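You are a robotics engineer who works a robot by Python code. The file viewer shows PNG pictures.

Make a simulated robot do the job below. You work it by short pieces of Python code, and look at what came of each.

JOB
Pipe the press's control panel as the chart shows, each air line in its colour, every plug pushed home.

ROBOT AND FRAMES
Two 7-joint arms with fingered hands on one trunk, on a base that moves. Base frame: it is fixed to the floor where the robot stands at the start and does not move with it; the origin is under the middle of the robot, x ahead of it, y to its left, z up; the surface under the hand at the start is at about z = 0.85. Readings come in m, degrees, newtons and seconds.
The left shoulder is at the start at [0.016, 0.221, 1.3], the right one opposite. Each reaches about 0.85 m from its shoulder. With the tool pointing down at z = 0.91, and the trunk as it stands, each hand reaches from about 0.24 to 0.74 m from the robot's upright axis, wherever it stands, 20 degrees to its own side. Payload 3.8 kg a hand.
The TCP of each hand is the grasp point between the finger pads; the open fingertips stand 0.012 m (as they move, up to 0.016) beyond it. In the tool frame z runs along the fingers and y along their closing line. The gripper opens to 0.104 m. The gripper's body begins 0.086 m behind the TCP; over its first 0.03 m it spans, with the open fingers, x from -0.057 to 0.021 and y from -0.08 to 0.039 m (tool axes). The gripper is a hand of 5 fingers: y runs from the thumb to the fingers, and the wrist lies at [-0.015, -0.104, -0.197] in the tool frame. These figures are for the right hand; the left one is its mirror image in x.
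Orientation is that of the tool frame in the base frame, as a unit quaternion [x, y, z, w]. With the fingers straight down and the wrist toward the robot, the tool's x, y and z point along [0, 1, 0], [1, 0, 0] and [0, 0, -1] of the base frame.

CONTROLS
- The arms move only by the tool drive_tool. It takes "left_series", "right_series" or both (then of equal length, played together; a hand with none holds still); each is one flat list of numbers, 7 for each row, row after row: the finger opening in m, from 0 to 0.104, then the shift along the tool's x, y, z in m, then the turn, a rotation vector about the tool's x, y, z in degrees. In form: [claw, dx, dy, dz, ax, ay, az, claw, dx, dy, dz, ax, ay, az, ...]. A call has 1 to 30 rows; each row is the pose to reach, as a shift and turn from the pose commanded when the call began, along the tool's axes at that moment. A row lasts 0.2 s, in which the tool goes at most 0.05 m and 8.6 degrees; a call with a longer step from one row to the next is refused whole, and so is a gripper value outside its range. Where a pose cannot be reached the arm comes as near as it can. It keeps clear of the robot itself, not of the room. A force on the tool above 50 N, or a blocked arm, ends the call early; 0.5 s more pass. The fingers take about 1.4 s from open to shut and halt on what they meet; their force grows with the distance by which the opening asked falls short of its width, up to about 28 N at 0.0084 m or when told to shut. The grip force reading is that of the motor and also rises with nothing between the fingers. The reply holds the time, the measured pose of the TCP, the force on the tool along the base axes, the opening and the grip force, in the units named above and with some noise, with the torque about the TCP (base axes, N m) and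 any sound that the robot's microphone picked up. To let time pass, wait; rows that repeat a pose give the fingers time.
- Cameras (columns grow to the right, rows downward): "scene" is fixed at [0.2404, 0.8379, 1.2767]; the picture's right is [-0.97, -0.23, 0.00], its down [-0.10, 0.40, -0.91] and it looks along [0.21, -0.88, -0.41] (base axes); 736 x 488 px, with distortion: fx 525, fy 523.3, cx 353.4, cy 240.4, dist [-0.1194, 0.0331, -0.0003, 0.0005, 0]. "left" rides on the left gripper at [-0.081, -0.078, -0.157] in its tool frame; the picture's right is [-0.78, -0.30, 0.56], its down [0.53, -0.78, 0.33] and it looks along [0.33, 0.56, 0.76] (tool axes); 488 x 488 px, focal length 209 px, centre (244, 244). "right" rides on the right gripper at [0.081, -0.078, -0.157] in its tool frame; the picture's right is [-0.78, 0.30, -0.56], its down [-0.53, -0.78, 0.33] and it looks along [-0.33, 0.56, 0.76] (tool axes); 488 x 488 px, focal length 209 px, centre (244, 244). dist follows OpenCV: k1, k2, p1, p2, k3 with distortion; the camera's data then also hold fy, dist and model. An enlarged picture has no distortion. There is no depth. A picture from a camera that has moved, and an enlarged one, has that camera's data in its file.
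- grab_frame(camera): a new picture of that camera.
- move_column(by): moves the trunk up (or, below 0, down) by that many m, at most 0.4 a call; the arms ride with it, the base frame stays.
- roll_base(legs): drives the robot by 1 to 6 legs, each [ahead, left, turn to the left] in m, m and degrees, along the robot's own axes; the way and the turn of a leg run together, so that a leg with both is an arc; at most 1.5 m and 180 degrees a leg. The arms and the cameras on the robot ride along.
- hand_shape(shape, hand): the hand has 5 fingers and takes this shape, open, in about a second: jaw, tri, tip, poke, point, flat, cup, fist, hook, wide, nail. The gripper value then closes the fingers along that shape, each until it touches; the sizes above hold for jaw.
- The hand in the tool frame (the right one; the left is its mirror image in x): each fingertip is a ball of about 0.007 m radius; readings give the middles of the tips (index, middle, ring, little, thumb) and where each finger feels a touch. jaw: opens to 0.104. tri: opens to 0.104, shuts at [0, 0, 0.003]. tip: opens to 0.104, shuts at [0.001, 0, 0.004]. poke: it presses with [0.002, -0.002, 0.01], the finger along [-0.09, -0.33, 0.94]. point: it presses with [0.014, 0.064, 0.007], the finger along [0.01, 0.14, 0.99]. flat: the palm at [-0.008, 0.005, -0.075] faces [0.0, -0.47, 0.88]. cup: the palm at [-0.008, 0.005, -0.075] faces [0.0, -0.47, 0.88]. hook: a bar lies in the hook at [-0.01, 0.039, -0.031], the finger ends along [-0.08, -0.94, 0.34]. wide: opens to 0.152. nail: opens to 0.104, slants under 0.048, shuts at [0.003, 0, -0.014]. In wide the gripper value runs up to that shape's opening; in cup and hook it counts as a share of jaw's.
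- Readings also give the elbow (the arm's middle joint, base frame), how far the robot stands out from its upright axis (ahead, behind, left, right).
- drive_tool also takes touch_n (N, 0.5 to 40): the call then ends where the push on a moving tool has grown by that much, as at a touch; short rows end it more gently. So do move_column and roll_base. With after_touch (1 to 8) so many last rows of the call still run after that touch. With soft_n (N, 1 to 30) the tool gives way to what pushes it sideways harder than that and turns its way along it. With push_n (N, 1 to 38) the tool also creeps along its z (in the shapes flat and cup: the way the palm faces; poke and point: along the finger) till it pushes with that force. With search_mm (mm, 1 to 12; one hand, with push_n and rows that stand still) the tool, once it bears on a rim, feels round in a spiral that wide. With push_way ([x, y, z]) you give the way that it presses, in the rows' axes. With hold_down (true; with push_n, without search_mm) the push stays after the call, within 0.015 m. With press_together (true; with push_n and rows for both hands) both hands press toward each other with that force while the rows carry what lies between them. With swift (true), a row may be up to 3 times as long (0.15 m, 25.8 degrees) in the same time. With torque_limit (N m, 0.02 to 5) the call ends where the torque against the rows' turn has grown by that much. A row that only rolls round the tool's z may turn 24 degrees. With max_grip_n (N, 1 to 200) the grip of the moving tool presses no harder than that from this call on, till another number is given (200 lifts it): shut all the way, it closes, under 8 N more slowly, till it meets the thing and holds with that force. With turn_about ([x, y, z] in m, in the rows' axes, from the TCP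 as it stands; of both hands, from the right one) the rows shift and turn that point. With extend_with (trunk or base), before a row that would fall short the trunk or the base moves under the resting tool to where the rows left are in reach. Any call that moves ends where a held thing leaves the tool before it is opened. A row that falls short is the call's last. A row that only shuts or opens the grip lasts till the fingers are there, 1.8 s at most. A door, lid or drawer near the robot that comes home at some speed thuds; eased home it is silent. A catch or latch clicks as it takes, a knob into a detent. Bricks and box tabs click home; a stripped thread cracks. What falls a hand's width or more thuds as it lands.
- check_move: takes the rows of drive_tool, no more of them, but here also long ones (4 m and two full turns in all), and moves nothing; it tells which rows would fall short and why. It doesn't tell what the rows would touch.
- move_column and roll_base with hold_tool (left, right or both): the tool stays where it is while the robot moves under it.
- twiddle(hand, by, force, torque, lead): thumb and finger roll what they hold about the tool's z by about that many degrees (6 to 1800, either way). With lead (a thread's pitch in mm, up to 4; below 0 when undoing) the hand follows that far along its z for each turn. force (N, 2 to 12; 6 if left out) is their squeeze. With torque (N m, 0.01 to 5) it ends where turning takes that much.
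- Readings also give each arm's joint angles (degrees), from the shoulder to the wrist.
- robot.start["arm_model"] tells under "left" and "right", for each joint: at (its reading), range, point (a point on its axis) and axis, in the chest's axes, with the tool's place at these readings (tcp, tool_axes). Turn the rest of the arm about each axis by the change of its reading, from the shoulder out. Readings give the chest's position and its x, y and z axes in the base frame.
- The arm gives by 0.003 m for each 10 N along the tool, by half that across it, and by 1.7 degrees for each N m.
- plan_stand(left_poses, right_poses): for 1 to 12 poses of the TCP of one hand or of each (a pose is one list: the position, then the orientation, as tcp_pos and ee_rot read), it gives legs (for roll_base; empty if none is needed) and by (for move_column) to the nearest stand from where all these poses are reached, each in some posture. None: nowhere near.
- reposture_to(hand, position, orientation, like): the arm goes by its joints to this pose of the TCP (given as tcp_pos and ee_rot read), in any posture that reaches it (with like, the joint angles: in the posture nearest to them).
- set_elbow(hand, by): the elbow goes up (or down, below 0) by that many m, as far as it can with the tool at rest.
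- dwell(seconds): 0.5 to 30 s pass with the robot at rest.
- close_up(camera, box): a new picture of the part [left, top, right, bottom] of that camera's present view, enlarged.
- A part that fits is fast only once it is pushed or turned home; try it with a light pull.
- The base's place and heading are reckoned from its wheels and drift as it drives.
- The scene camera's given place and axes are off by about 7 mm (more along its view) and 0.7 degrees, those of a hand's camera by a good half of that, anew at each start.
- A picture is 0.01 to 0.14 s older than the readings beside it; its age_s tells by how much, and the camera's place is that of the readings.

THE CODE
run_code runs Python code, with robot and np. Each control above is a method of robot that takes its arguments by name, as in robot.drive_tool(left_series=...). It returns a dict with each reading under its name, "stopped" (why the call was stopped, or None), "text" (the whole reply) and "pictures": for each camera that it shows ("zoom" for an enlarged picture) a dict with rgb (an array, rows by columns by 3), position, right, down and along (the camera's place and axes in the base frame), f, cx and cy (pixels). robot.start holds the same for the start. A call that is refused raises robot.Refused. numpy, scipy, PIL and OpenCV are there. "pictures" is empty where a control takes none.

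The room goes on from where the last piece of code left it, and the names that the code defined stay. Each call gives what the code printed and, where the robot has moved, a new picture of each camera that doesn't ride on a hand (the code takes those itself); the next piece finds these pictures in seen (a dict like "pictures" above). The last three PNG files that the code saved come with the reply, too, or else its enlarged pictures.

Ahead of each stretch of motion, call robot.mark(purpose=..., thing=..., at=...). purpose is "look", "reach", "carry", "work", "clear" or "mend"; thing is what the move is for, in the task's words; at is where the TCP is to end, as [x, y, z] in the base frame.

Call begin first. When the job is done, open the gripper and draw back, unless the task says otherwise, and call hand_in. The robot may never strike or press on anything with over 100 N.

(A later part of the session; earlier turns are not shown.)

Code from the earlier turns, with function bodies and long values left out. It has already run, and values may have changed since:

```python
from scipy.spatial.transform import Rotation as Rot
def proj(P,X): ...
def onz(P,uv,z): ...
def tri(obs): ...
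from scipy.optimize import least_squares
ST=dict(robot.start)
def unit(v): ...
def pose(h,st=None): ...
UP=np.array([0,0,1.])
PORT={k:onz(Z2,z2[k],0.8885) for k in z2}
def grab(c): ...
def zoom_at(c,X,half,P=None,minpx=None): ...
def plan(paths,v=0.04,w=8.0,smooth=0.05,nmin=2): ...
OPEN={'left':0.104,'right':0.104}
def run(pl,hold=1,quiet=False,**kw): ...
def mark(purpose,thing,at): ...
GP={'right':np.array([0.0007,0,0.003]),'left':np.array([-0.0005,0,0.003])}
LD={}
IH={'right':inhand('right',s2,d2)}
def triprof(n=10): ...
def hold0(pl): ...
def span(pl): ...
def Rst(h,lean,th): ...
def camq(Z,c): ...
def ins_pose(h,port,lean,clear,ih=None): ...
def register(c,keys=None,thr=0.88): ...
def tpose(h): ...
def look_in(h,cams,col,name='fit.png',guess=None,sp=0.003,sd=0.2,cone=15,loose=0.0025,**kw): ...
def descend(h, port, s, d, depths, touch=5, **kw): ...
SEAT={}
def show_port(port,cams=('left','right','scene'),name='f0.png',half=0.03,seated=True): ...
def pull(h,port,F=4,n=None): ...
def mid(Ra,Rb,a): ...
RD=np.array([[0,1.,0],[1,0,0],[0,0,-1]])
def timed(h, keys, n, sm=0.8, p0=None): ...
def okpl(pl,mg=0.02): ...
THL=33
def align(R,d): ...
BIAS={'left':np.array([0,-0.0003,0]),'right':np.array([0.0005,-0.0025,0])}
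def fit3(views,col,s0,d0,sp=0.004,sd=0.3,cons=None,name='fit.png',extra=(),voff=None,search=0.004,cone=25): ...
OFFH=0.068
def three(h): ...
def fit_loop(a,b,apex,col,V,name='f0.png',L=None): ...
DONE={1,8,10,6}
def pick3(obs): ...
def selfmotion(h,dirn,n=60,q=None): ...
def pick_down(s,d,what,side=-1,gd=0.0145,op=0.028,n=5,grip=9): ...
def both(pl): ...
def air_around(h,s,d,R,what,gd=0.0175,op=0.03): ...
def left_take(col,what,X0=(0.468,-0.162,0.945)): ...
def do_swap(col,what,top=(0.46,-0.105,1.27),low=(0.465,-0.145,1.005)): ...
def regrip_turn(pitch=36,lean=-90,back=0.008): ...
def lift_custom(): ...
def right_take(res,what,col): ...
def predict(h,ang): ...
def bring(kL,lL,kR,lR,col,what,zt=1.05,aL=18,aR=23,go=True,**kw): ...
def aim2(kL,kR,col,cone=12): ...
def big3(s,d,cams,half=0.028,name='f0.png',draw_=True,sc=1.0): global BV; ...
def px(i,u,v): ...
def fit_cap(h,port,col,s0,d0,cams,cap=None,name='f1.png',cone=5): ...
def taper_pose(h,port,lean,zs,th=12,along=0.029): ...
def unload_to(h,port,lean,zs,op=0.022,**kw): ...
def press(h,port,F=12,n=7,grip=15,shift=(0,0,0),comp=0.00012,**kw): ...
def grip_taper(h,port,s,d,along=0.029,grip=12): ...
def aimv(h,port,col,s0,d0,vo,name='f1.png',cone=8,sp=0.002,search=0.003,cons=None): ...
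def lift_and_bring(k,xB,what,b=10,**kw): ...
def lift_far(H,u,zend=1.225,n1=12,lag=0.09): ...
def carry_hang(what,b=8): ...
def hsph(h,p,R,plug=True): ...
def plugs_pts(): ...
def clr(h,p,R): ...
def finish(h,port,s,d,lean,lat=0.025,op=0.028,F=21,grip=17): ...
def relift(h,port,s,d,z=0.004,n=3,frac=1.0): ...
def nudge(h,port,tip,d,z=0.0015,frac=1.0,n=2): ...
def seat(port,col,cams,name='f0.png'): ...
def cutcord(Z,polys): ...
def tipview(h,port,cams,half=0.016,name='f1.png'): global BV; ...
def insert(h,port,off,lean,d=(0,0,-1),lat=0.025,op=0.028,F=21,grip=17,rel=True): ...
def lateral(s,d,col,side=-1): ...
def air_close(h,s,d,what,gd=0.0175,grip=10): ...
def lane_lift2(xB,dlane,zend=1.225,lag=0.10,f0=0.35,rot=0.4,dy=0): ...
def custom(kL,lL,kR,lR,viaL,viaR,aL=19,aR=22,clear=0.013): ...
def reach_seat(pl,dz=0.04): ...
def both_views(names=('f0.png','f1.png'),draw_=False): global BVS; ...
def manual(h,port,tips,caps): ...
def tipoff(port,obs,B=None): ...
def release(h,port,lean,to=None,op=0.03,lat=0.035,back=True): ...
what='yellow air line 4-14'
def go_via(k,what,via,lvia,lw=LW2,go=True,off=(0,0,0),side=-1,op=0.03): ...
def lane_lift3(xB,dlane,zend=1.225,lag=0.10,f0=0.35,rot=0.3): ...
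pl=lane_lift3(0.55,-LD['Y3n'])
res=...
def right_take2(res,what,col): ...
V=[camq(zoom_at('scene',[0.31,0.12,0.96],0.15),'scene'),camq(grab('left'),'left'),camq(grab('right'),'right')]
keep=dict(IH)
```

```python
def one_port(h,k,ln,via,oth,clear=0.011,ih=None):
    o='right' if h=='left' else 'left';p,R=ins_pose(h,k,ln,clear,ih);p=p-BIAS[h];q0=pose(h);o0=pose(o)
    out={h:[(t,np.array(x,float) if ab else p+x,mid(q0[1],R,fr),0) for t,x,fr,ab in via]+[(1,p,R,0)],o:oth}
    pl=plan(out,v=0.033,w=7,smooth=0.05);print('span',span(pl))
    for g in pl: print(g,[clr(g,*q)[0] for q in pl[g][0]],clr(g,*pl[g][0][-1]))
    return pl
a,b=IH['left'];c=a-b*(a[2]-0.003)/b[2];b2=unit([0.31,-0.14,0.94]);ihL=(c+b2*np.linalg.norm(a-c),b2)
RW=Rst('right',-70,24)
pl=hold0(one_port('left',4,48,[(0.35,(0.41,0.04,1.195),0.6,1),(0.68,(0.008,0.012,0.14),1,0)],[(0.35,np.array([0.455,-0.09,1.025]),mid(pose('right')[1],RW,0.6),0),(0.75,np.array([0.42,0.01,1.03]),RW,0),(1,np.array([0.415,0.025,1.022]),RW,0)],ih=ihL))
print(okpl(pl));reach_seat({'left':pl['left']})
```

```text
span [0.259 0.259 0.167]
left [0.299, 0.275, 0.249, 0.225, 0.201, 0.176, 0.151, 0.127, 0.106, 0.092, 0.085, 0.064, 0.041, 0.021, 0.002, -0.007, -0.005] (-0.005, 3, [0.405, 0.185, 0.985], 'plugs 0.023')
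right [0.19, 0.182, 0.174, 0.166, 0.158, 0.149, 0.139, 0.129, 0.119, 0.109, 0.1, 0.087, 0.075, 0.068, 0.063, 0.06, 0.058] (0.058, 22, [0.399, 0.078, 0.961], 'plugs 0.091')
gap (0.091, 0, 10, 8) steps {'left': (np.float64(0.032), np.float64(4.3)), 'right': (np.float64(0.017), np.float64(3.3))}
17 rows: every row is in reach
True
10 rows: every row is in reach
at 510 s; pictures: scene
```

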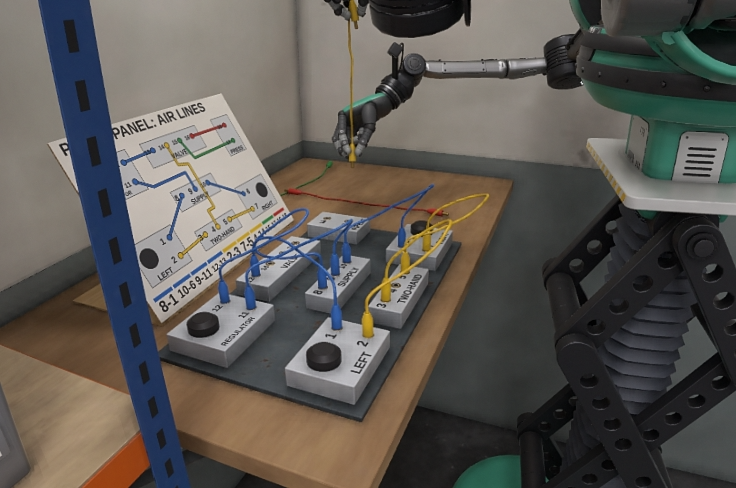

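```python
IH['left']=ihL;mark('carry',what,pl['left'][0][-1][0]);r=run(pl,hold=2)
register('left');register('right');big3(PORT[4]+[0,0,0.02],np.array([0,0,-1.]),['left','right','scene'],name='f0.png',draw_=False)
```

```text
t 513.4 stopped: None
  left [0.3397, 0.1553, 0.9277] F [0.0, 0.7, 0.4] T [-0.01, -0.01, -0.01] open 0.003 10.3 q [37.1, 59.8, -72.7, 121.4, 52.0, -29.8, 24.5] elb [0.1226, 0.5665, 1.1803]
  right [0.4159, 0.0261, 1.0215] F [-0.7, -1.1, 0.2] T [0.01, 0.03, -0.03] open 0.0036 10.2 q [23.6, 48.5, -35.5, 121.7, 54.5, -61.2, 36.8] elb [0.1167, -0.3196, 1.1332]
  extra {'left_mean force': [0.07, 0.08, -0.5], 'left_touch': [None, [0.0065, 0.0093, 0.005], None, None, [0.0002, -0.0031, 0.003]], 'right_mean force': [0.19, 0.17, -0.33], 'right_touch': [[0.0042, 0.0065, 0.002], [-0.0068, 0.0075, 0.0048], None, None, [-0.0005, -0.0053, 0.0031]], "left joints allow a turn about the tool's z of": [10.0, -140.0], "right joints allow a turn about the tool's z of": [130.0, -200.0]}
left ports [16, 17, 18] max err mm 0.05 tcp true-read mm [-0.1  0.9 -0.1]
right ports [14, 15, 17] max err mm 0.06 tcp true-read mm [ 0.6 -1.4  0.5]
at 513 s; pictures: scene, f0.png
```

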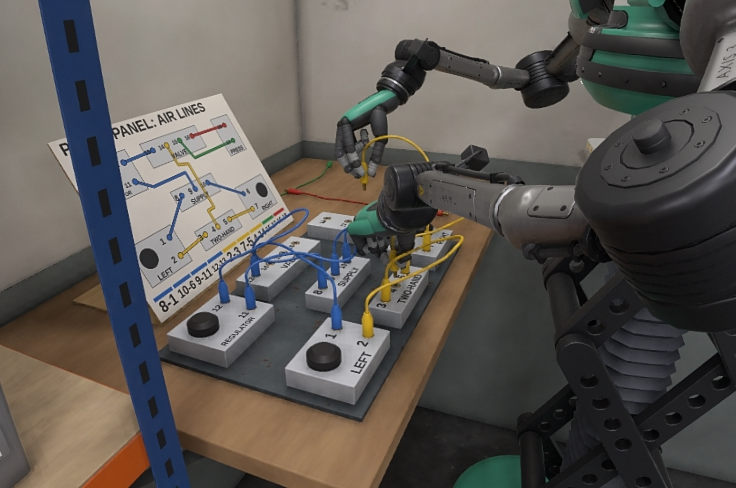

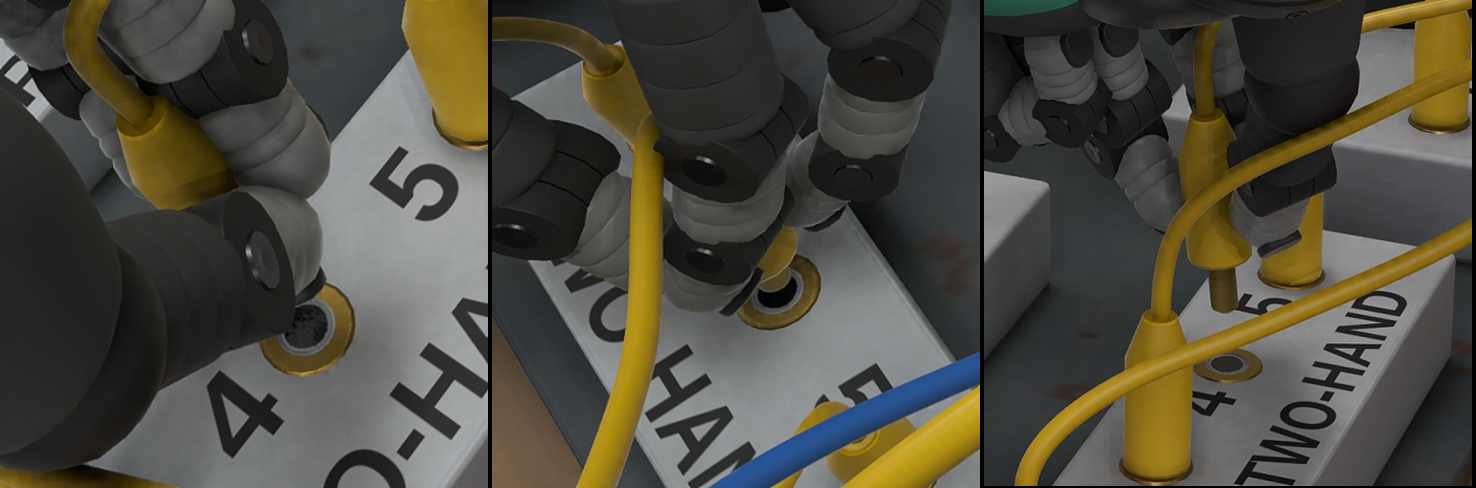

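```python
sL,dL=manual('left',4,[(1,774,279),(2,1224,307)],[(0,143,116),(2,1206,118)]);print(ST['left_fingertips'])
tip=sL+dL*0.014
if np.linalg.norm(tip-PORT[4])<0.018:
    pl={'left':nudge('left',4,tip,dL,z=0.003,frac=0.7,n=4)}
    if okpl(pl):
        mark('carry',what,pl['left'][0][-1][0]);r=run(pl,hold=1)
        register('left');register('right');tipview('left',4,['left','right','scene'],name='f0.png')
```

```text
tip-port [ 1.2 -3.3 12.4] d [-0.093 -0.058 -0.994] len 46.5 err [0.2 0.2 0.1 0.1] (array([0.0052, 0.0044, 0.0164]), array([ 0.2033, -0.1677,  0.9647]))
[[-0.0087, 0.001, 0.0034], [0.0094, 0.0132, 0.0053], [0.0251, -0.0033, -0.0647], [0.0371, -0.0057, -0.0707], [-0.002, -0.0077, 0.0033]]
gap (0.108, 0, 3, 10) steps {'left': (np.float64(0.004), np.float64(1.7))}
4 rows: every row is in reach
t 514.7 stopped: None
  left [0.337, 0.1573, 0.9197] F [-0.2, 0.2, -0.2] T [0.01, -0.03, 0.01] open 0.003 10.2 q [33.7, 59.5, -71.5, 122.6, 42.2, -30.3, 28.4] elb [0.1189, 0.563, 1.1742]
  right [0.4161, 0.0259, 1.0215] F [0.1, -0.3, -0.1] T [0.02, 0.01, -0.01] open 0.0022 10.1 q [23.6, 48.5, -35.5, 121.7, 54.5, -61.2, 36.8] elb [0.1167, -0.3196, 1.1332]
  extra {'left_touch': [None, [0.0073, 0.009, 0.0052], None, None, [0.0001, -0.0031, 0.0026]], 'right_touch': [[0.0051, 0.0059, 0.0017], [-0.0061, 0.0085, 0.0058], None, None, [0.0, -0.0053, 0.003]], "left joints allow a turn about the tool's z of": [10.0, -140.0]}
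left ports [16, 18] max err mm 0.02 tcp true-read mm [-0.2  1.3 -0.1]
right ports [14, 15, 17] max err mm 0.03 tcp true-read mm [ 0.7 -1.4  0.4]
left hole px 267 244 px/mm 14.7 elev 58
right hole px 726 249 px/mm 11.5 elev 65
scene hole px 1229 267 px/mm 9.4 elev 30
at 515 s; pictures: scene, f0.png
```

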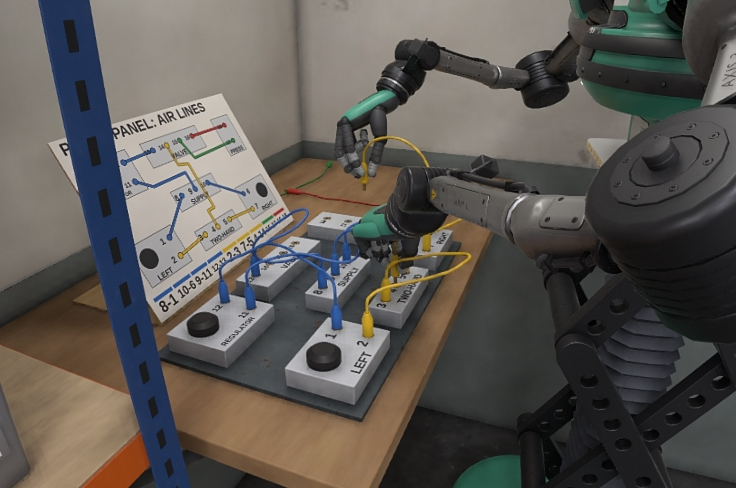

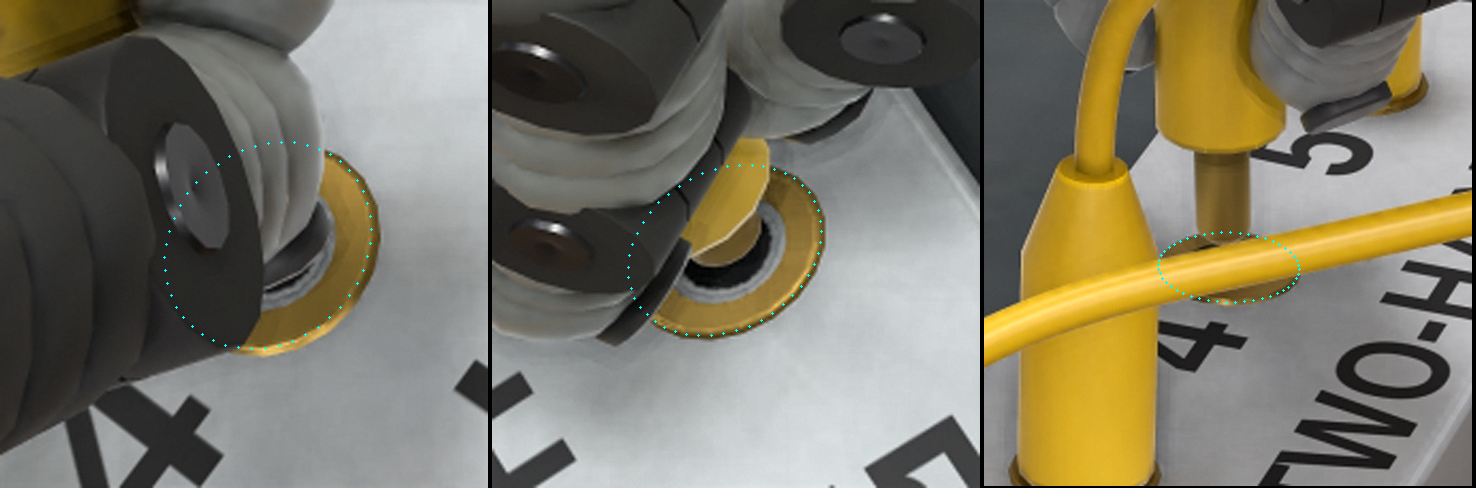

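```python
o4=tipoff(4,[(1,(726,236),(729,252)),(2,(1222,232),None)])
if np.linalg.norm(o4[:2])<1.8:
    d=unit([-0.01,-0.005,-1]);tip=PORT[4]+o4*1e-3;z=o4[2]*1e-3
    r=descend('left',4,tip-d*0.014,d,[z*0.7,z*0.3,-0.0012,-0.003,-0.005,-0.007,-0.009],touch=4)
    if pose('left')[0][2]-SEAT['left']<0.0112: r=press('left',4,F=11,n=6,grip=13,comp=0.00005)
    register('left');register('right');big3(PORT[4]+[0,0,0.006],np.array([0,0,-1.]),['left','right','scene'],name='f0.png')
```

```text
port 4 tip mm [ 0.8 -0.5  4. ] err [0.09 0.09]
t 516.6 stopped: stopped in row 7 (left hand): the force on the tool changed by as much as was asked; the commanded pose now lies on the row's line, as far along as the tool got
  left [0.3361, 0.1581, 0.9105] F [0.3, 0.4, -3.3] T [0.0, 0.0, 0.0] open 0.003 10.6 q [32.4, 59.0, -71.5, 121.9, 39.9, -29.8, 28.7] elb [0.1136, 0.5643, 1.1704]
  right [0.4162, 0.026, 1.0215] F [0.0, -0.5, -0.4] T [0.01, 0.04, 0.02] open 0.0036 10.0 q [23.6, 48.5, -35.5, 121.7, 54.5, -61.2, 36.8] elb [0.1167, -0.3196, 1.1332]
  extra {'left_touch': [None, [0.0069, 0.0098, 0.0048], None, None, [-0.0004, -0.0034, 0.0033]], 'right_touch': [[0.0066, 0.0057, 0.0017], [-0.0055, 0.0086, 0.0063], None, None, [0.0001, -0.0051, 0.0039]], "left joints allow a turn about the tool's z of": [10.0, -110.0], 'stopped in row 7 (left hand)': "the force on the tool changed by as much as was asked; the commanded pose now lies on the row's line, as far along as the tool got"}
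   above seat mm 8.8
t 518.2 stopped: None
  left [0.3368, 0.1571, 0.9061] F [0.6, 1.8, 9.1] T [-0.01, -0.11, 0.02] open 0.0032 12.9 q [31.6, 58.8, -71.5, 121.1, 39.2, -28.7, 28.5] elb [0.1105, 0.5614, 1.1678]
  right [0.4155, 0.026, 1.0217] F [0.3, -0.3, -0.9] T [-0.02, 0.04, -0.01] open 0.0036 10.3 q [23.5, 48.5, -35.5, 121.7, 54.5, -61.2, 36.8] elb [0.1167, -0.3196, 1.1332]
  extra {'left_touch': [[-0.0056, 0.0048, -0.0029], [0.0074, 0.0102, 0.005], None, None, [-0.0002, -0.0019, 0.0019]], 'right_touch': [[0.006, 0.0049, 0.002], [-0.0057, 0.0084, 0.0061], None, None, [0.0, -0.0053, 0.0025]], "left joints allow a turn about the tool's z of": [10.0, -110.0]}
   above seat mm 4.4
left ports [17] max err mm 0.00 tcp true-read mm [-0.2  0.6 -0.9]
right ports [14, 15, 17] max err mm 0.05 tcp true-read mm [ 0.6 -1.5  0.4]
at 518 s; pictures: scene, f0.png
```

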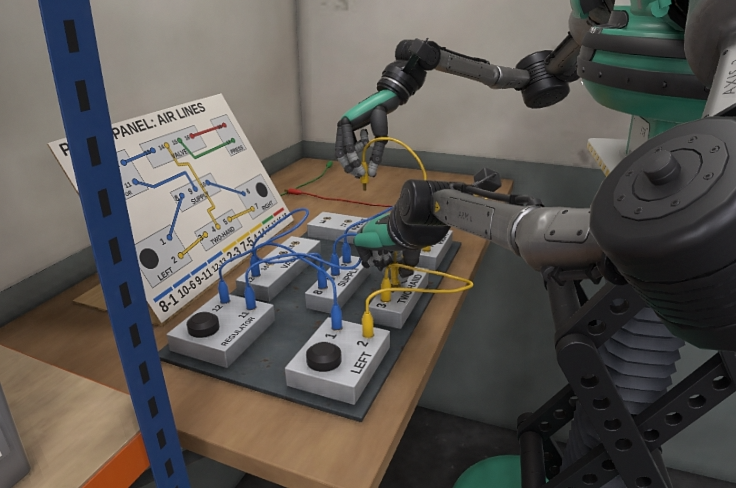

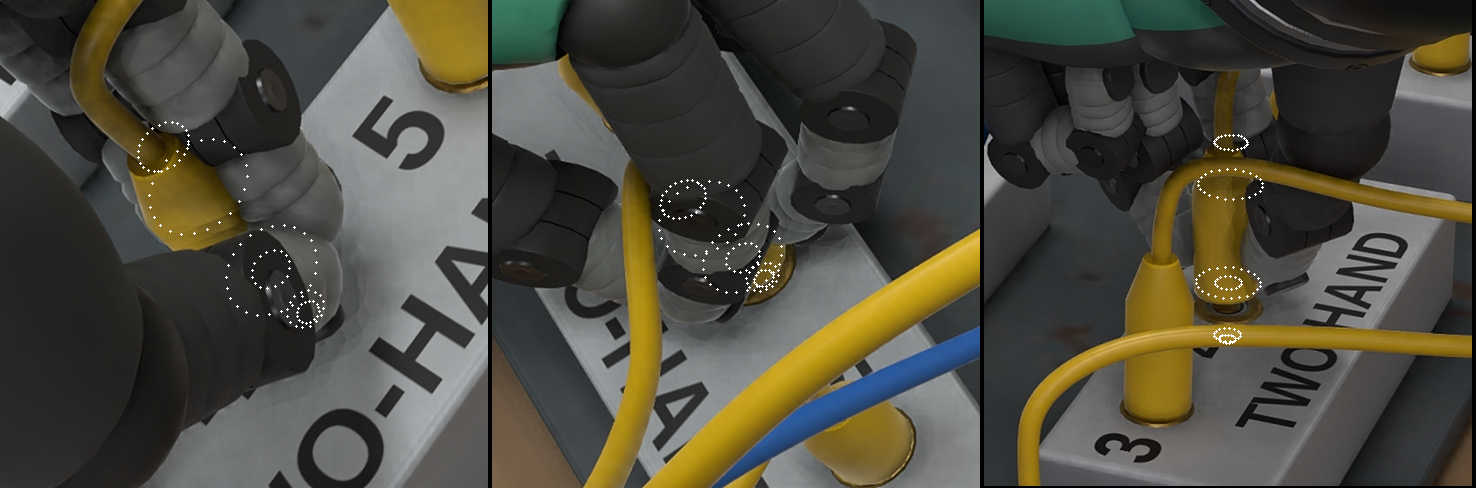

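```python
r=unload_to('left',4,50,PORT[4][2]+0.0055,th=14,op=0.022,along=0.0275)
register('left');register('right');big3(PORT[4]+[0,0,0.0055],np.array([0,0,-1.]),['left','right','scene'],name='f0.png')
```

```text
(0.099, 0, 3, 10)
t 519.7 stopped: None
  left [0.339, 0.1567, 0.9181] F [0.8, -0.5, 0.3] T [0.03, -0.02, 0.01] open 0.0244 0.0 q [37.6, 54.7, -71.1, 121.2, 46.2, -44.3, 31.1] elb [0.1363, 0.5525, 1.1634]
  right [0.416, 0.026, 1.0217] F [-0.2, -0.6, -0.6] T [-0.01, 0.02, -0.02] open 0.004 9.7 q [23.6, 48.5, -35.5, 121.7, 54.5, -61.2, 36.8] elb [0.1167, -0.3196, 1.1332]
  extra {'right_touch': [[0.0063, 0.0049, 0.0028], [-0.0057, 0.0083, 0.0057], None, None, [0.0002, -0.0043, 0.0026]], "left joints allow a turn about the tool's z of": [190.0, -90.0], "right joints allow a turn about the tool's z of": [130.0, -200.0]}
left ports [15, 16, 17, 18] max err mm 0.05 tcp true-read mm [ 0.3 -1.4 -0.7]
right ports [14, 15, 17] max err mm 0.04 tcp true-read mm [ 0.9 -1.6  0.3]
at 520 s; pictures: scene, f0.png
```

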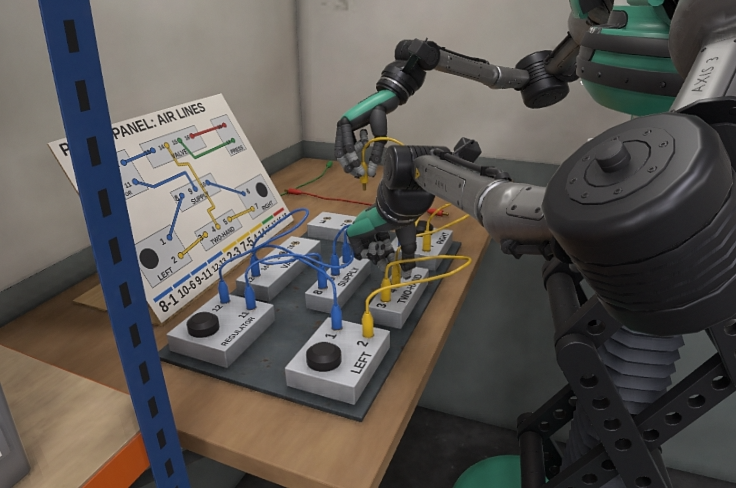

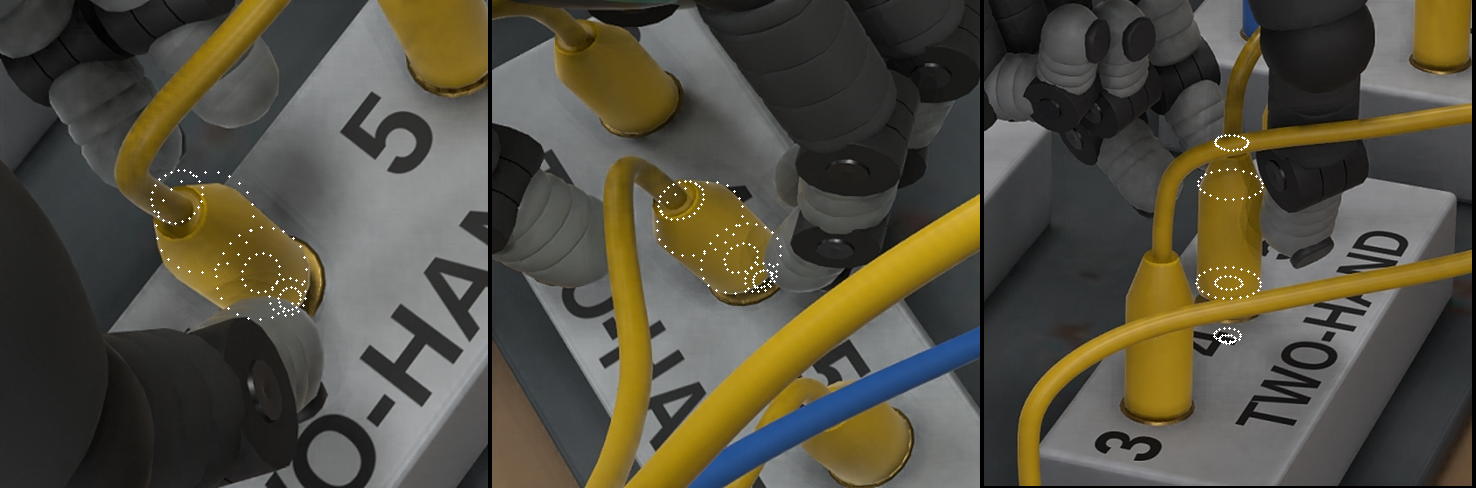

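```python
cap,e=tri([px(0,181,213),px(1,679,198),px(2,1234,146)]);print(cap-PORT[4],np.round(e,4))
capL=onz(*px(0,181,213),cap[2]);print(capL-PORT[4])
cap=(cap+capL)/2;d=unit(PORT[4]-UP*0.004-cap);s=cap+d*0.033
r=grip_taper('left',4,s,d,along=0.027,grip=11)
if three('left'):
    r=press('left',4,F=22,n=9,grip=18,comp=0.0001);print(r.get('heard'))
    if 'snap' in str(r.get('heard')):
        r=pull('left',4)
        if r['left_force'][2]<-1.5: release('left',4,35,lat=0.02,op=0.024);DONE.add(4)
register('left');register('right');show_port(4,name='f0.png')
```

```text
[-0.0006  0.0012  0.0389] [0.0007 0.0006 0.0005]
[-0.0013  0.0015  0.0389]
shift mm [2.2 0.7 0.2]
t 521.6 stopped: None
  left [0.3431, 0.157, 0.9173] F [-0.3, -0.3, 0.3] T [0.03, -0.02, 0.01] open 0.0068 7.5 q [37.9, 54.6, -71.1, 120.7, 46.7, -44.3, 30.6] elb [0.1375, 0.5472, 1.1637]
  right [0.4161, 0.026, 1.0215] F [0.2, 0.9, 0.3] T [0.01, -0.01, 0.0] open 0.0036 10.7 q [23.6, 48.5, -35.5, 121.7, 54.5, -61.2, 36.8] elb [0.1167, -0.3196, 1.1332]
  extra {'left_mean force': [0.13, -0.22, 0.13], 'left_touch': [[-0.0048, 0.0034, 0.0039], [0.0042, 0.0032, 0.0081], None, None, [0.0, -0.0098, 0.0034]], 'right_mean force': [-0.2, 0.04, -0.5], 'right_touch': [[0.0062, 0.0048, 0.0016], [-0.0061, 0.008, 0.0062], None, None, [0.0005, -0.0033, 0.0026]], "left joints allow a turn about the tool's z of": [190.0, -90.0], "right joints allow a turn about the tool's z of": [130.0, -200.0]}
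t 523.6 stopped: None
  left [0.3436, 0.1577, 0.9106] F [1.2, 2.0, 21.1] T [-0.04, -0.1, 0.04] open 0.0054 17.4 q [36.8, 54.4, -71.2, 119.6, 45.7, -42.3, 30.1] elb [0.1343, 0.5491, 1.1642]
  right [0.4145, 0.0277, 1.0224] F [-0.2, -0.1, 0.5] T [0.0, -0.04, 0.02] open 0.003 10.9 q [23.5, 48.5, -35.5, 121.7, 54.5, -61.2, 36.8] elb [0.1167, -0.3196, 1.1332]
  extra {'left_mean force': [0.15, 1.71, 21.21], 'left_touch': [[-0.0062, 0.0031, 0.0033], [0.0037, 0.0049, 0.0094], None, None, [-0.0003, -0.0078, 0.0015]], 'right_mean force': [0.03, -0.02, -0.21], 'right_touch': [[0.0061, 0.0061, 0.0016], [-0.006, 0.0081, 0.005], None, None, [-0.0001, -0.0049, 0.0034]], "left joints allow a turn about the tool's z of": [190.0, -140.0], 'heard': 'snap'}
   above seat mm -0.8
snap
pull: F [0.1, -1.6, -3.0] rose mm 7.5 stopped None None
left ports [16, 17] max err mm 0.01 tcp true-read mm [1.4 0.9 0.1]
right ports [14, 15, 17] max err mm 0.05 tcp true-read mm [ 0.7 -1.4  0.5]
at 527 s; pictures: scene, f0.png
```

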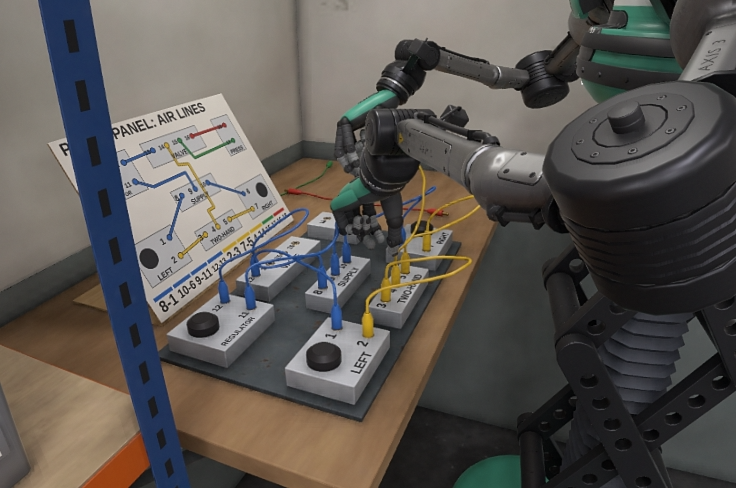

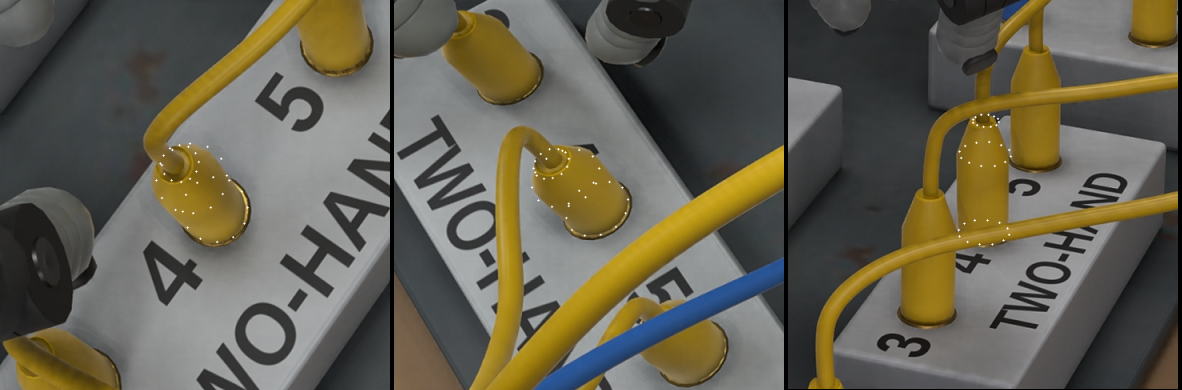

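```python
look_in('right',['right','left'],'yellow',cone=12,name='f2.png') if 0 else None
keep=dict(IH);predict('right',20);ihR=IH['right'];IH.update(keep);l0=pose('left');RV=Rst('left',62,20)
pl=one_port('right',14,-68,[(0.4,(0.485,0.055,1.03),0.6,1),(0.75,(-0.012,-0.018,0.07),1,0)],[(0.35,l0[0]+[0.005,0.02,0.095],l0[1],0.03),(1,np.array([0.50,0.245,1.065]),RV,0.036)],ih=ihR,clear=0.012)
if okpl(pl) and reach_seat({'right':pl['right']}):
    IH['right']=ihR;mark('carry',what,pl['right'][0][-1][0]);r=run(pl,hold=2)
    register('left');register('right');big3(PORT[14]+[0,0,0.022],np.array([0,0,-1.]),['right','left','scene'],name='f0.png',draw_=False)
```

```text
span [0.163 0.186 0.161]
right [0.057, 0.062, 0.07, 0.08, 0.059, 0.042, 0.029, 0.02, 0.018, 0.018] (0.018, 7, [0.557, 0.165, 0.939], 'plugs 0.021')
left [0.006, 0.022, 0.035, 0.048, 0.047, 0.052, 0.053, 0.056, 0.061, 0.064] (0.064, 7, [0.485, 0.205, 0.998], 'plugs 0.133')
gap (0.101, 6, 3, 8) steps {'right': (np.float64(0.03), np.float64(1.1)), 'left': (np.float64(0.03), np.float64(2.7))}
10 rows: every row is in reach
7 rows: every row is in reach
t 530.0 stopped: None
  left [0.4999, 0.2459, 1.0651] F [-0.5, -0.2, 0.4] T [0.03, -0.04, -0.03] open 0.0353 0.1 q [55.7, 55.2, -56.8, 101.4, 82.3, -56.6, 15.2] elb [0.1745, 0.5545, 1.2176]
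  right [0.5504, 0.1256, 0.9297] F [-1.0, 0.3, -0.5] T [0.0, 0.03, 0.04] open 0.0034 10.8 q [40.1, 18.3, -48.7, 77.7, 44.7, -50.5, 21.9] elb [0.2076, -0.1847, 1.1038]
  extra {'left_mean force': [0.18, 0.46, -0.12], 'right_mean force': [0.12, 0.23, -0.37], 'right_touch': [[0.0063, 0.0057, 0.0013], [-0.0059, 0.0072, 0.0047], None, None, [-0.0002, -0.005, 0.0022]], "left joints allow a turn about the tool's z of": [110.0, -180.0], "right joints allow a turn about the tool's z of": [110.0, -70.0]}
left ports [16, 17, 18] max err mm 0.05 tcp true-read mm [0.4 0.1 0.2]
right ports [16] max err mm 0.01 tcp true-read mm [ 1.2 -2.2  1. ]
at 530 s; pictures: scene, f0.png
```

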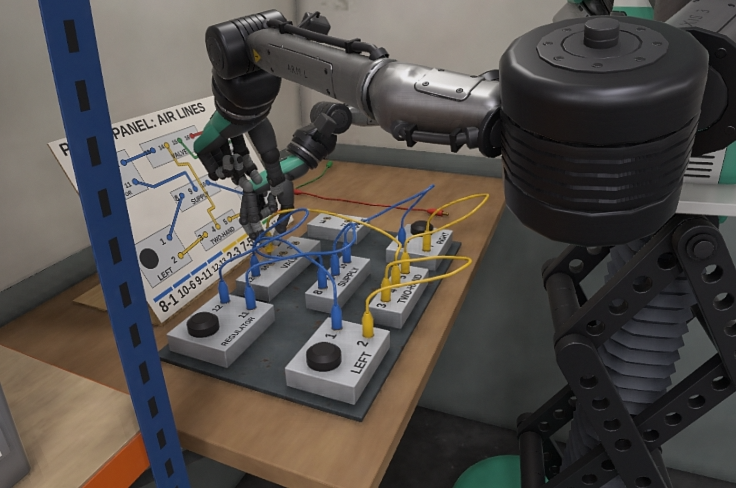

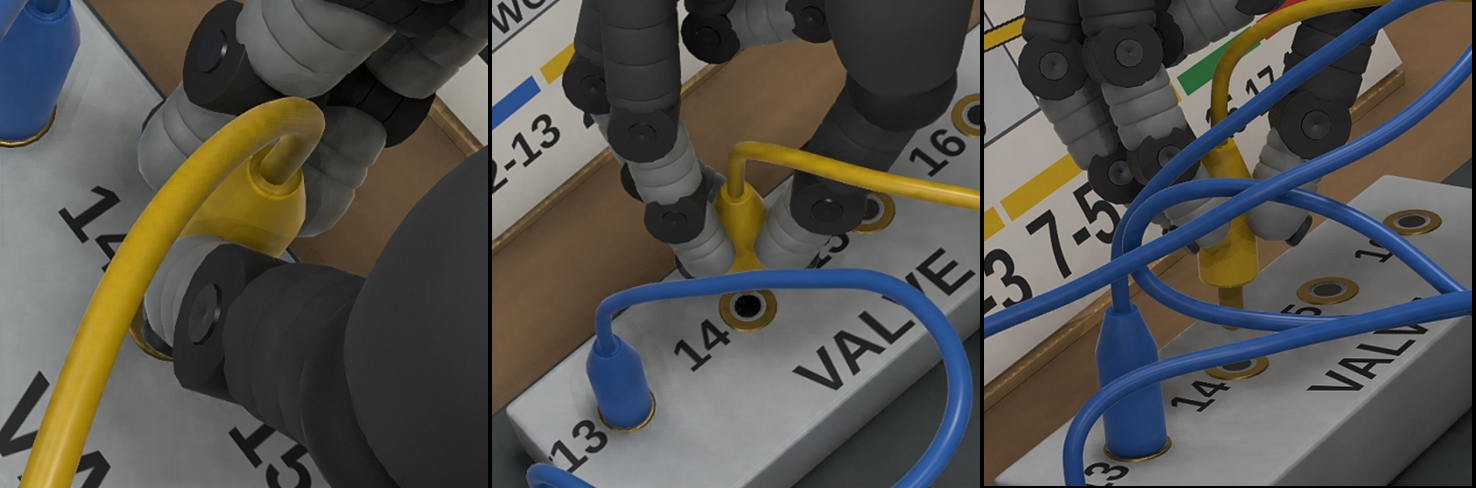

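```python
def manual2(h,port,caps,pts,s0=None):
    # pts: (view,u,v,distance from the cap along the axis, weight in v)
    cap,e=tri([px(*a) for a in caps])
    def f(x):
        c=cap+x[2:]*1e-3;d=unit([x[0],x[1],-1]);r=list(x[2:]/0.4)+list(x[:2]/0.2)
        for i,u,v,L,wv in pts:
            Q,uv=px(i,u,v);X=c+d*L;k=Q['f']/((X-Q['position'])@Q['along'])/1e3;r+=list((proj(Q,X)-uv)/k/0.3*[1,wv])
        return r
    o=least_squares(f,np.zeros(5));d=unit([o.x[0],o.x[1],-1]);s=cap+o.x[2:]*1e-3+d*0.033;p,R=tpose(h);IH[h]=(R.T@(s-p),R.T@d)
    print('cap err',(np.array(e)*1e3).round(1),'res',np.round(o.fun,1),'tip-port',((s+d*0.014-PORT[port])*1e3).round(1),d.round(3),IH[h]);return s,d
sR,dR=manual2('right',14,[(0,274,179),(1,736,193),(2,1219,147)],[(2,1233,324,0.047,1),(2,1228,274,0.033,1),(1,746,262,0.033,0.1)])
big3(sR,dR,['right','left','scene'],name='f0.png')
```

```text
cap err [0.1 0.1 0.2] res [ 0.   0.  -0.7  0.2 -0.3  0.   0.3  0.9 -0.9 -1.  -0.5] tip-port [ 1.3 -3.   9. ] [ 0.041 -0.053 -0.998] (array([-0.0097,  0.0029,  0.021 ]), array([-0.3967, -0.0301,  0.9175]))
at 530 s; pictures: f0.png
```

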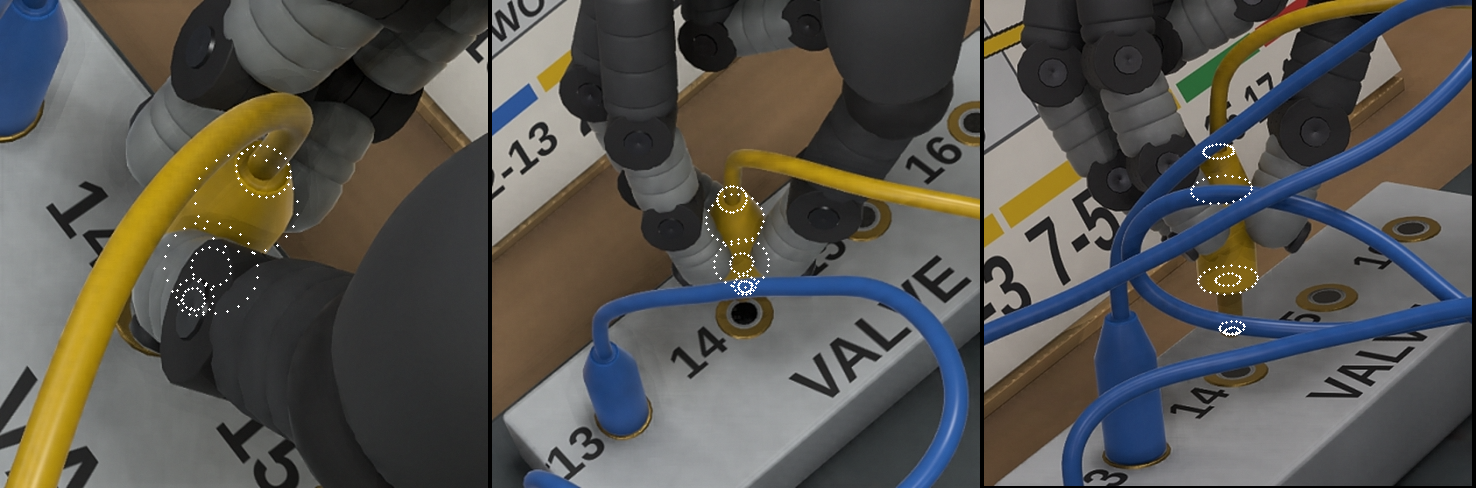

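```python
pl={'right':nudge('right',14,sR+dR*0.014+[0,0.0004,0],dR,z=0.0025,frac=0.6,n=3)};mark('carry',what,pl['right'][0][-1][0]);r=run(pl,hold=1,quiet=True);print(r['right_tcp_pos'],r['right_force'],r.get('right_touch'))
register('left');register('right');tipview('right',14,['right','left','scene'],name='f0.png')
```

```text
[0.5499, 0.1258, 0.9244] [-0.7, 0.1, -0.7] [[0.0055, 0.0059, 0.0008], [-0.0056, 0.0083, 0.0061], None, None, [0.0011, -0.0039, 0.0027]]
left ports [16, 17, 18] max err mm 0.04 tcp true-read mm [ 0.5 -0.1 -0. ]
right ports [16] max err mm 0.01 tcp true-read mm [ 1.1 -3.3  1.2]
right hole px 184 243 px/mm 14.6 elev 68
left hole px 743 259 px/mm 8.5 elev 61
scene hole px 1229 265 px/mm 8.6 elev 27
at 531 s; pictures: scene, f0.png
```

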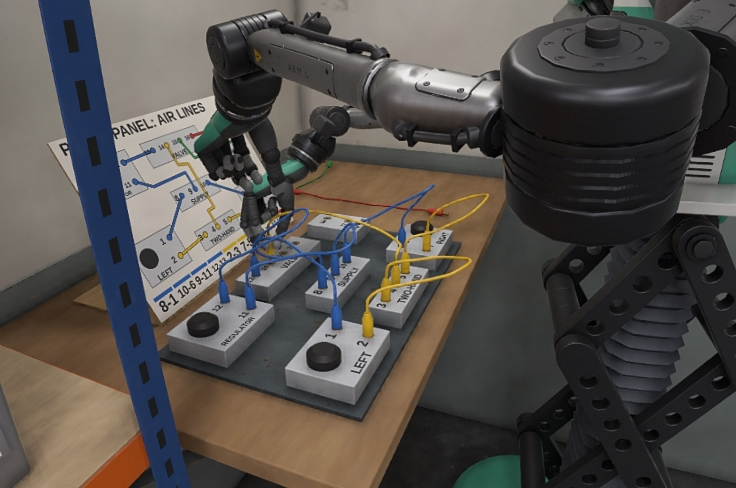

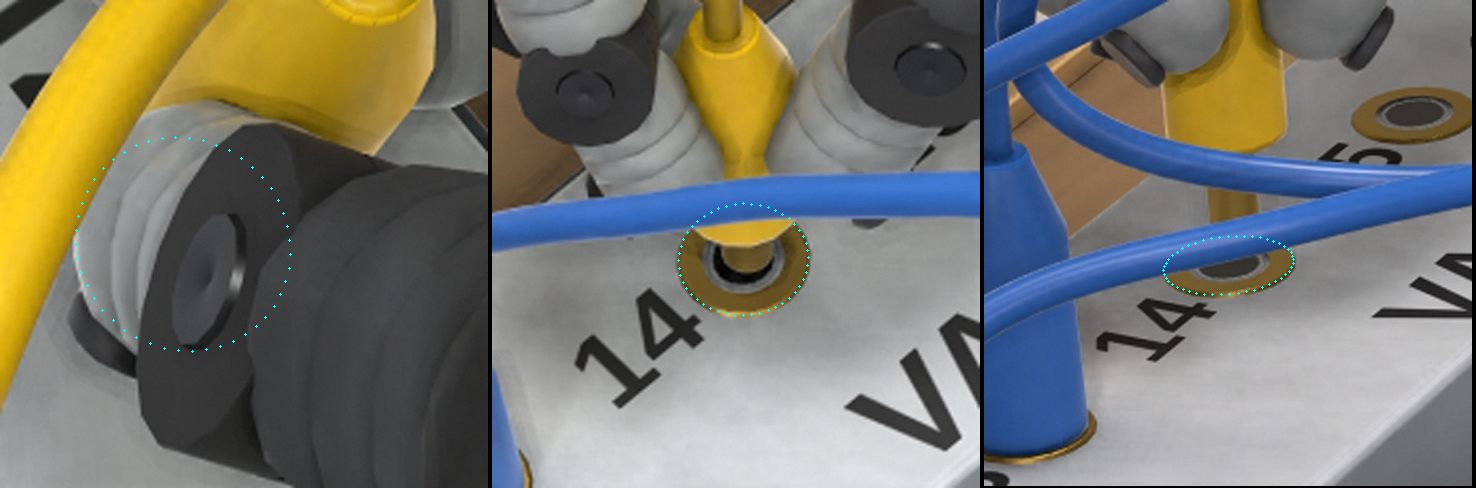

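```python
o=tipoff(14,[(1,(747,250),(744,259)),(2,(1236,237),None)])
if np.linalg.norm(o[:2])<2:
    ok=insert('right',14,o,-68,op=0.026)
    register('left');register('right');show_port(14,name='f0.png')
```

```text
port 14 tip mm [-1.3  0.4  4.1] err [0.14 0.14]
   above seat mm 7.5
   F [-0.8, 0.5, 0.0] stop True
   above seat mm 0.2
   F [-3.5, -2.0, 19.7] None [[0.0092, 0.0074, -0.0036], [-0.0049, 0.009, 0.0071], None, None, [0.003, -0.0019, 0.0026]] 0.0043
NO SNAP
left ports [16, 17] max err mm 0.02 tcp true-read mm [ 0.1  0.6 -0.4]
right ports [16] max err mm 0.01 tcp true-read mm [ 0.8 -2.4  0.9]
at 535 s; pictures: scene, f0.png
```

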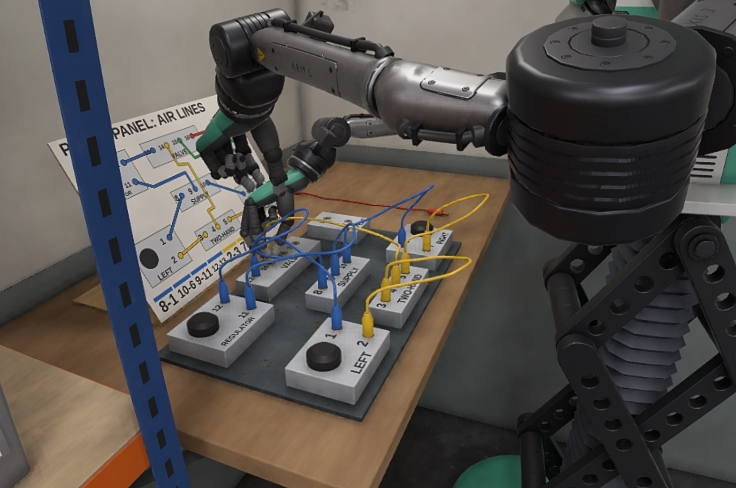

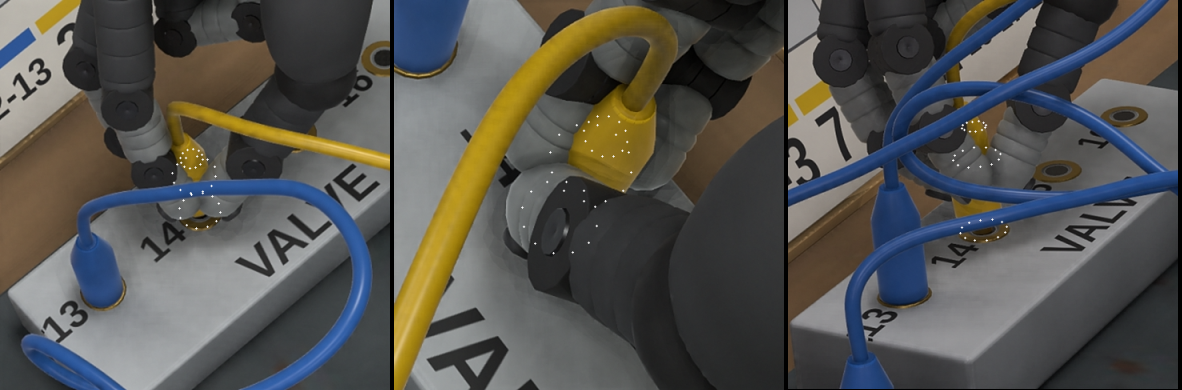

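```python
r=unload_to('right',14,-72,PORT[14][2]+0.0055,th=14,op=0.022,along=0.0275)
register('left');register('right');big3(PORT[14]+[0,0,0.0055],np.array([0,0,-1.]),['right','left','scene'],name='f0.png')
```

```text
(0.075, 0, 10, 8)
t 536.5 stopped: None
  left [0.5004, 0.2467, 1.0646] F [-0.4, -0.2, 0.3] T [0.0, 0.0, -0.01] open 0.0353 0.0 q [55.7, 55.2, -56.8, 101.5, 82.2, -56.6, 15.3] elb [0.1751, 0.552, 1.2192]
  right [0.5534, 0.1254, 0.916] F [1.3, -0.5, 0.0] T [0.03, -0.01, 0.0] open 0.0239 0.0 q [41.6, 15.0, -50.9, 75.6, 35.1, -55.8, 29.5] elb [0.2197, -0.1687, 1.1035]
  extra {"left joints allow a turn about the tool's z of": [110.0, -180.0], "right joints allow a turn about the tool's z of": [90.0, -70.0]}
left ports [16, 17] max err mm 0.02 tcp true-read mm [ 0.4 -0.1  1.3]
right ports [16, 18] max err mm 0.03 tcp true-read mm [ 0.3 -3.   0.3]
at 536 s; pictures: scene, f0.png
```

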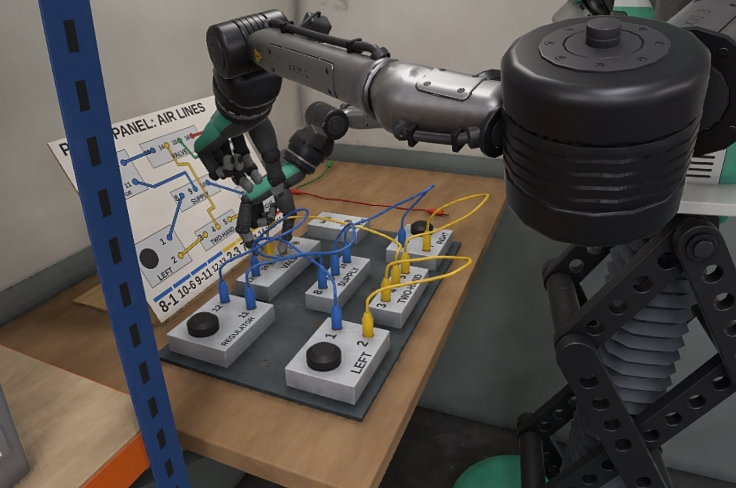

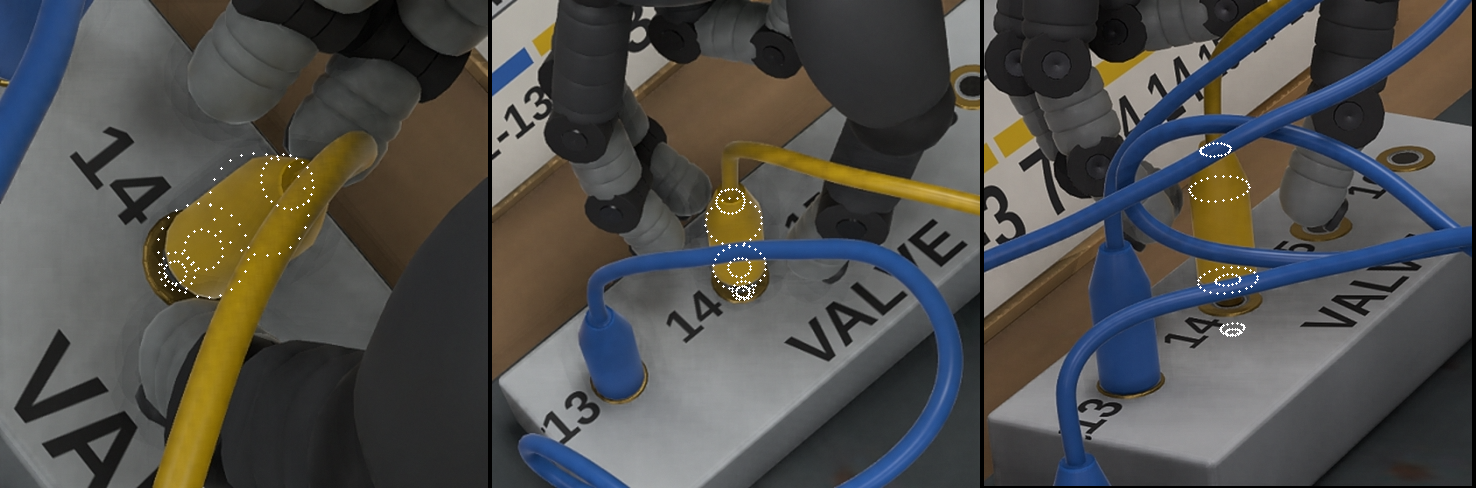

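```python
cap,e=tri([px(0,297,185),px(1,730,199)]);print(cap-PORT[14],np.round(e,4))
cap=onz(*px(0,297,185),PORT[14][2]+0.0393);print(cap-PORT[14])
d=unit(PORT[14]-UP*0.004-cap);s=cap+d*0.033
r=grip_taper('right',14,s,d,along=0.027,grip=11)
if three('right'):
    r=press('right',14,F=23,n=9,grip=18,comp=0.00012,shift=tuple(np.r_[(PORT[14]-cap)[:2]*0.4,0]));print(r.get('heard'))
    if 'snap' in str(r.get('heard')):
        r=pull('right',14)
        if r['right_force'][2]<-1.5: release('right',14,-60,lat=0.025,op=0.026);DONE.add(14)
register('left');register('right');show_port(14,name='f0.png')
```

```text
[ 0.0015 -0.0014  0.0374] [0.0001 0.0001]
[ 0.0006 -0.0012  0.0393]
shift mm [2.  1.1 1.7]
t 538.3 stopped: None
  left [0.5002, 0.2468, 1.0645] F [-0.1, -0.6, -0.1] T [0.01, 0.01, 0.01] open 0.0353 0.1 q [55.7, 55.2, -56.8, 101.5, 82.2, -56.6, 15.3] elb [0.1751, 0.552, 1.2192]
  right [0.5534, 0.1263, 0.9179] F [-0.6, 0.2, 0.3] T [0.0, -0.01, 0.05] open 0.0045 7.2 q [41.8, 14.8, -50.9, 75.4, 35.2, -55.9, 29.4] elb [0.2156, -0.1655, 1.1068]
  extra {'left_mean force': [0.17, 0.19, 0.12], 'right_mean force': [0.0, 0.2, 0.44], 'right_touch': [[0.0032, 0.0041, 0.0033], [-0.0072, 0.007, 0.0038], None, None, [-0.0007, -0.0048, 0.003]], "left joints allow a turn about the tool's z of": [110.0, -180.0], "right joints allow a turn about the tool's z of": [90.0, -70.0]}
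t 540.4 stopped: None
  left [0.4969, 0.2454, 1.0675] F [-0.4, -0.2, -0.5] T [-0.02, -0.01, -0.01] open 0.0353 0.1 q [55.7, 55.2, -56.8, 101.5, 82.2, -56.6, 15.3] elb [0.1751, 0.552, 1.2192]
  right [0.5517, 0.1293, 0.902] F [0.4, 2.0, 16.1] T [-0.05, -0.12, 0.01] open 0.0044 17.9 q [40.6, 14.3, -51.2, 73.6, 34.2, -52.9, 28.8] elb [0.2134, -0.1663, 1.1003]
  extra {'right_touch': [[0.0045, 0.0029, -0.0004], [-0.0074, 0.0077, 0.0047], None, None, [0.0013, -0.0031, 0.0024]], "right joints allow a turn about the tool's z of": [90.0, -60.0], 'heard': 'snap'}
   above seat mm -9.6
snap
pull: F [1.3, 3.0, -4.2] rose mm 3.9 stopped None None
left ports [16, 17, 18] max err mm 0.03 tcp true-read mm [ 0.5 -0.8  0.8]
right ports [16, 18] max err mm 0.02 tcp true-read mm [ 1.3 -1.7  0.7]
at 544 s; pictures: scene, f0.png
```

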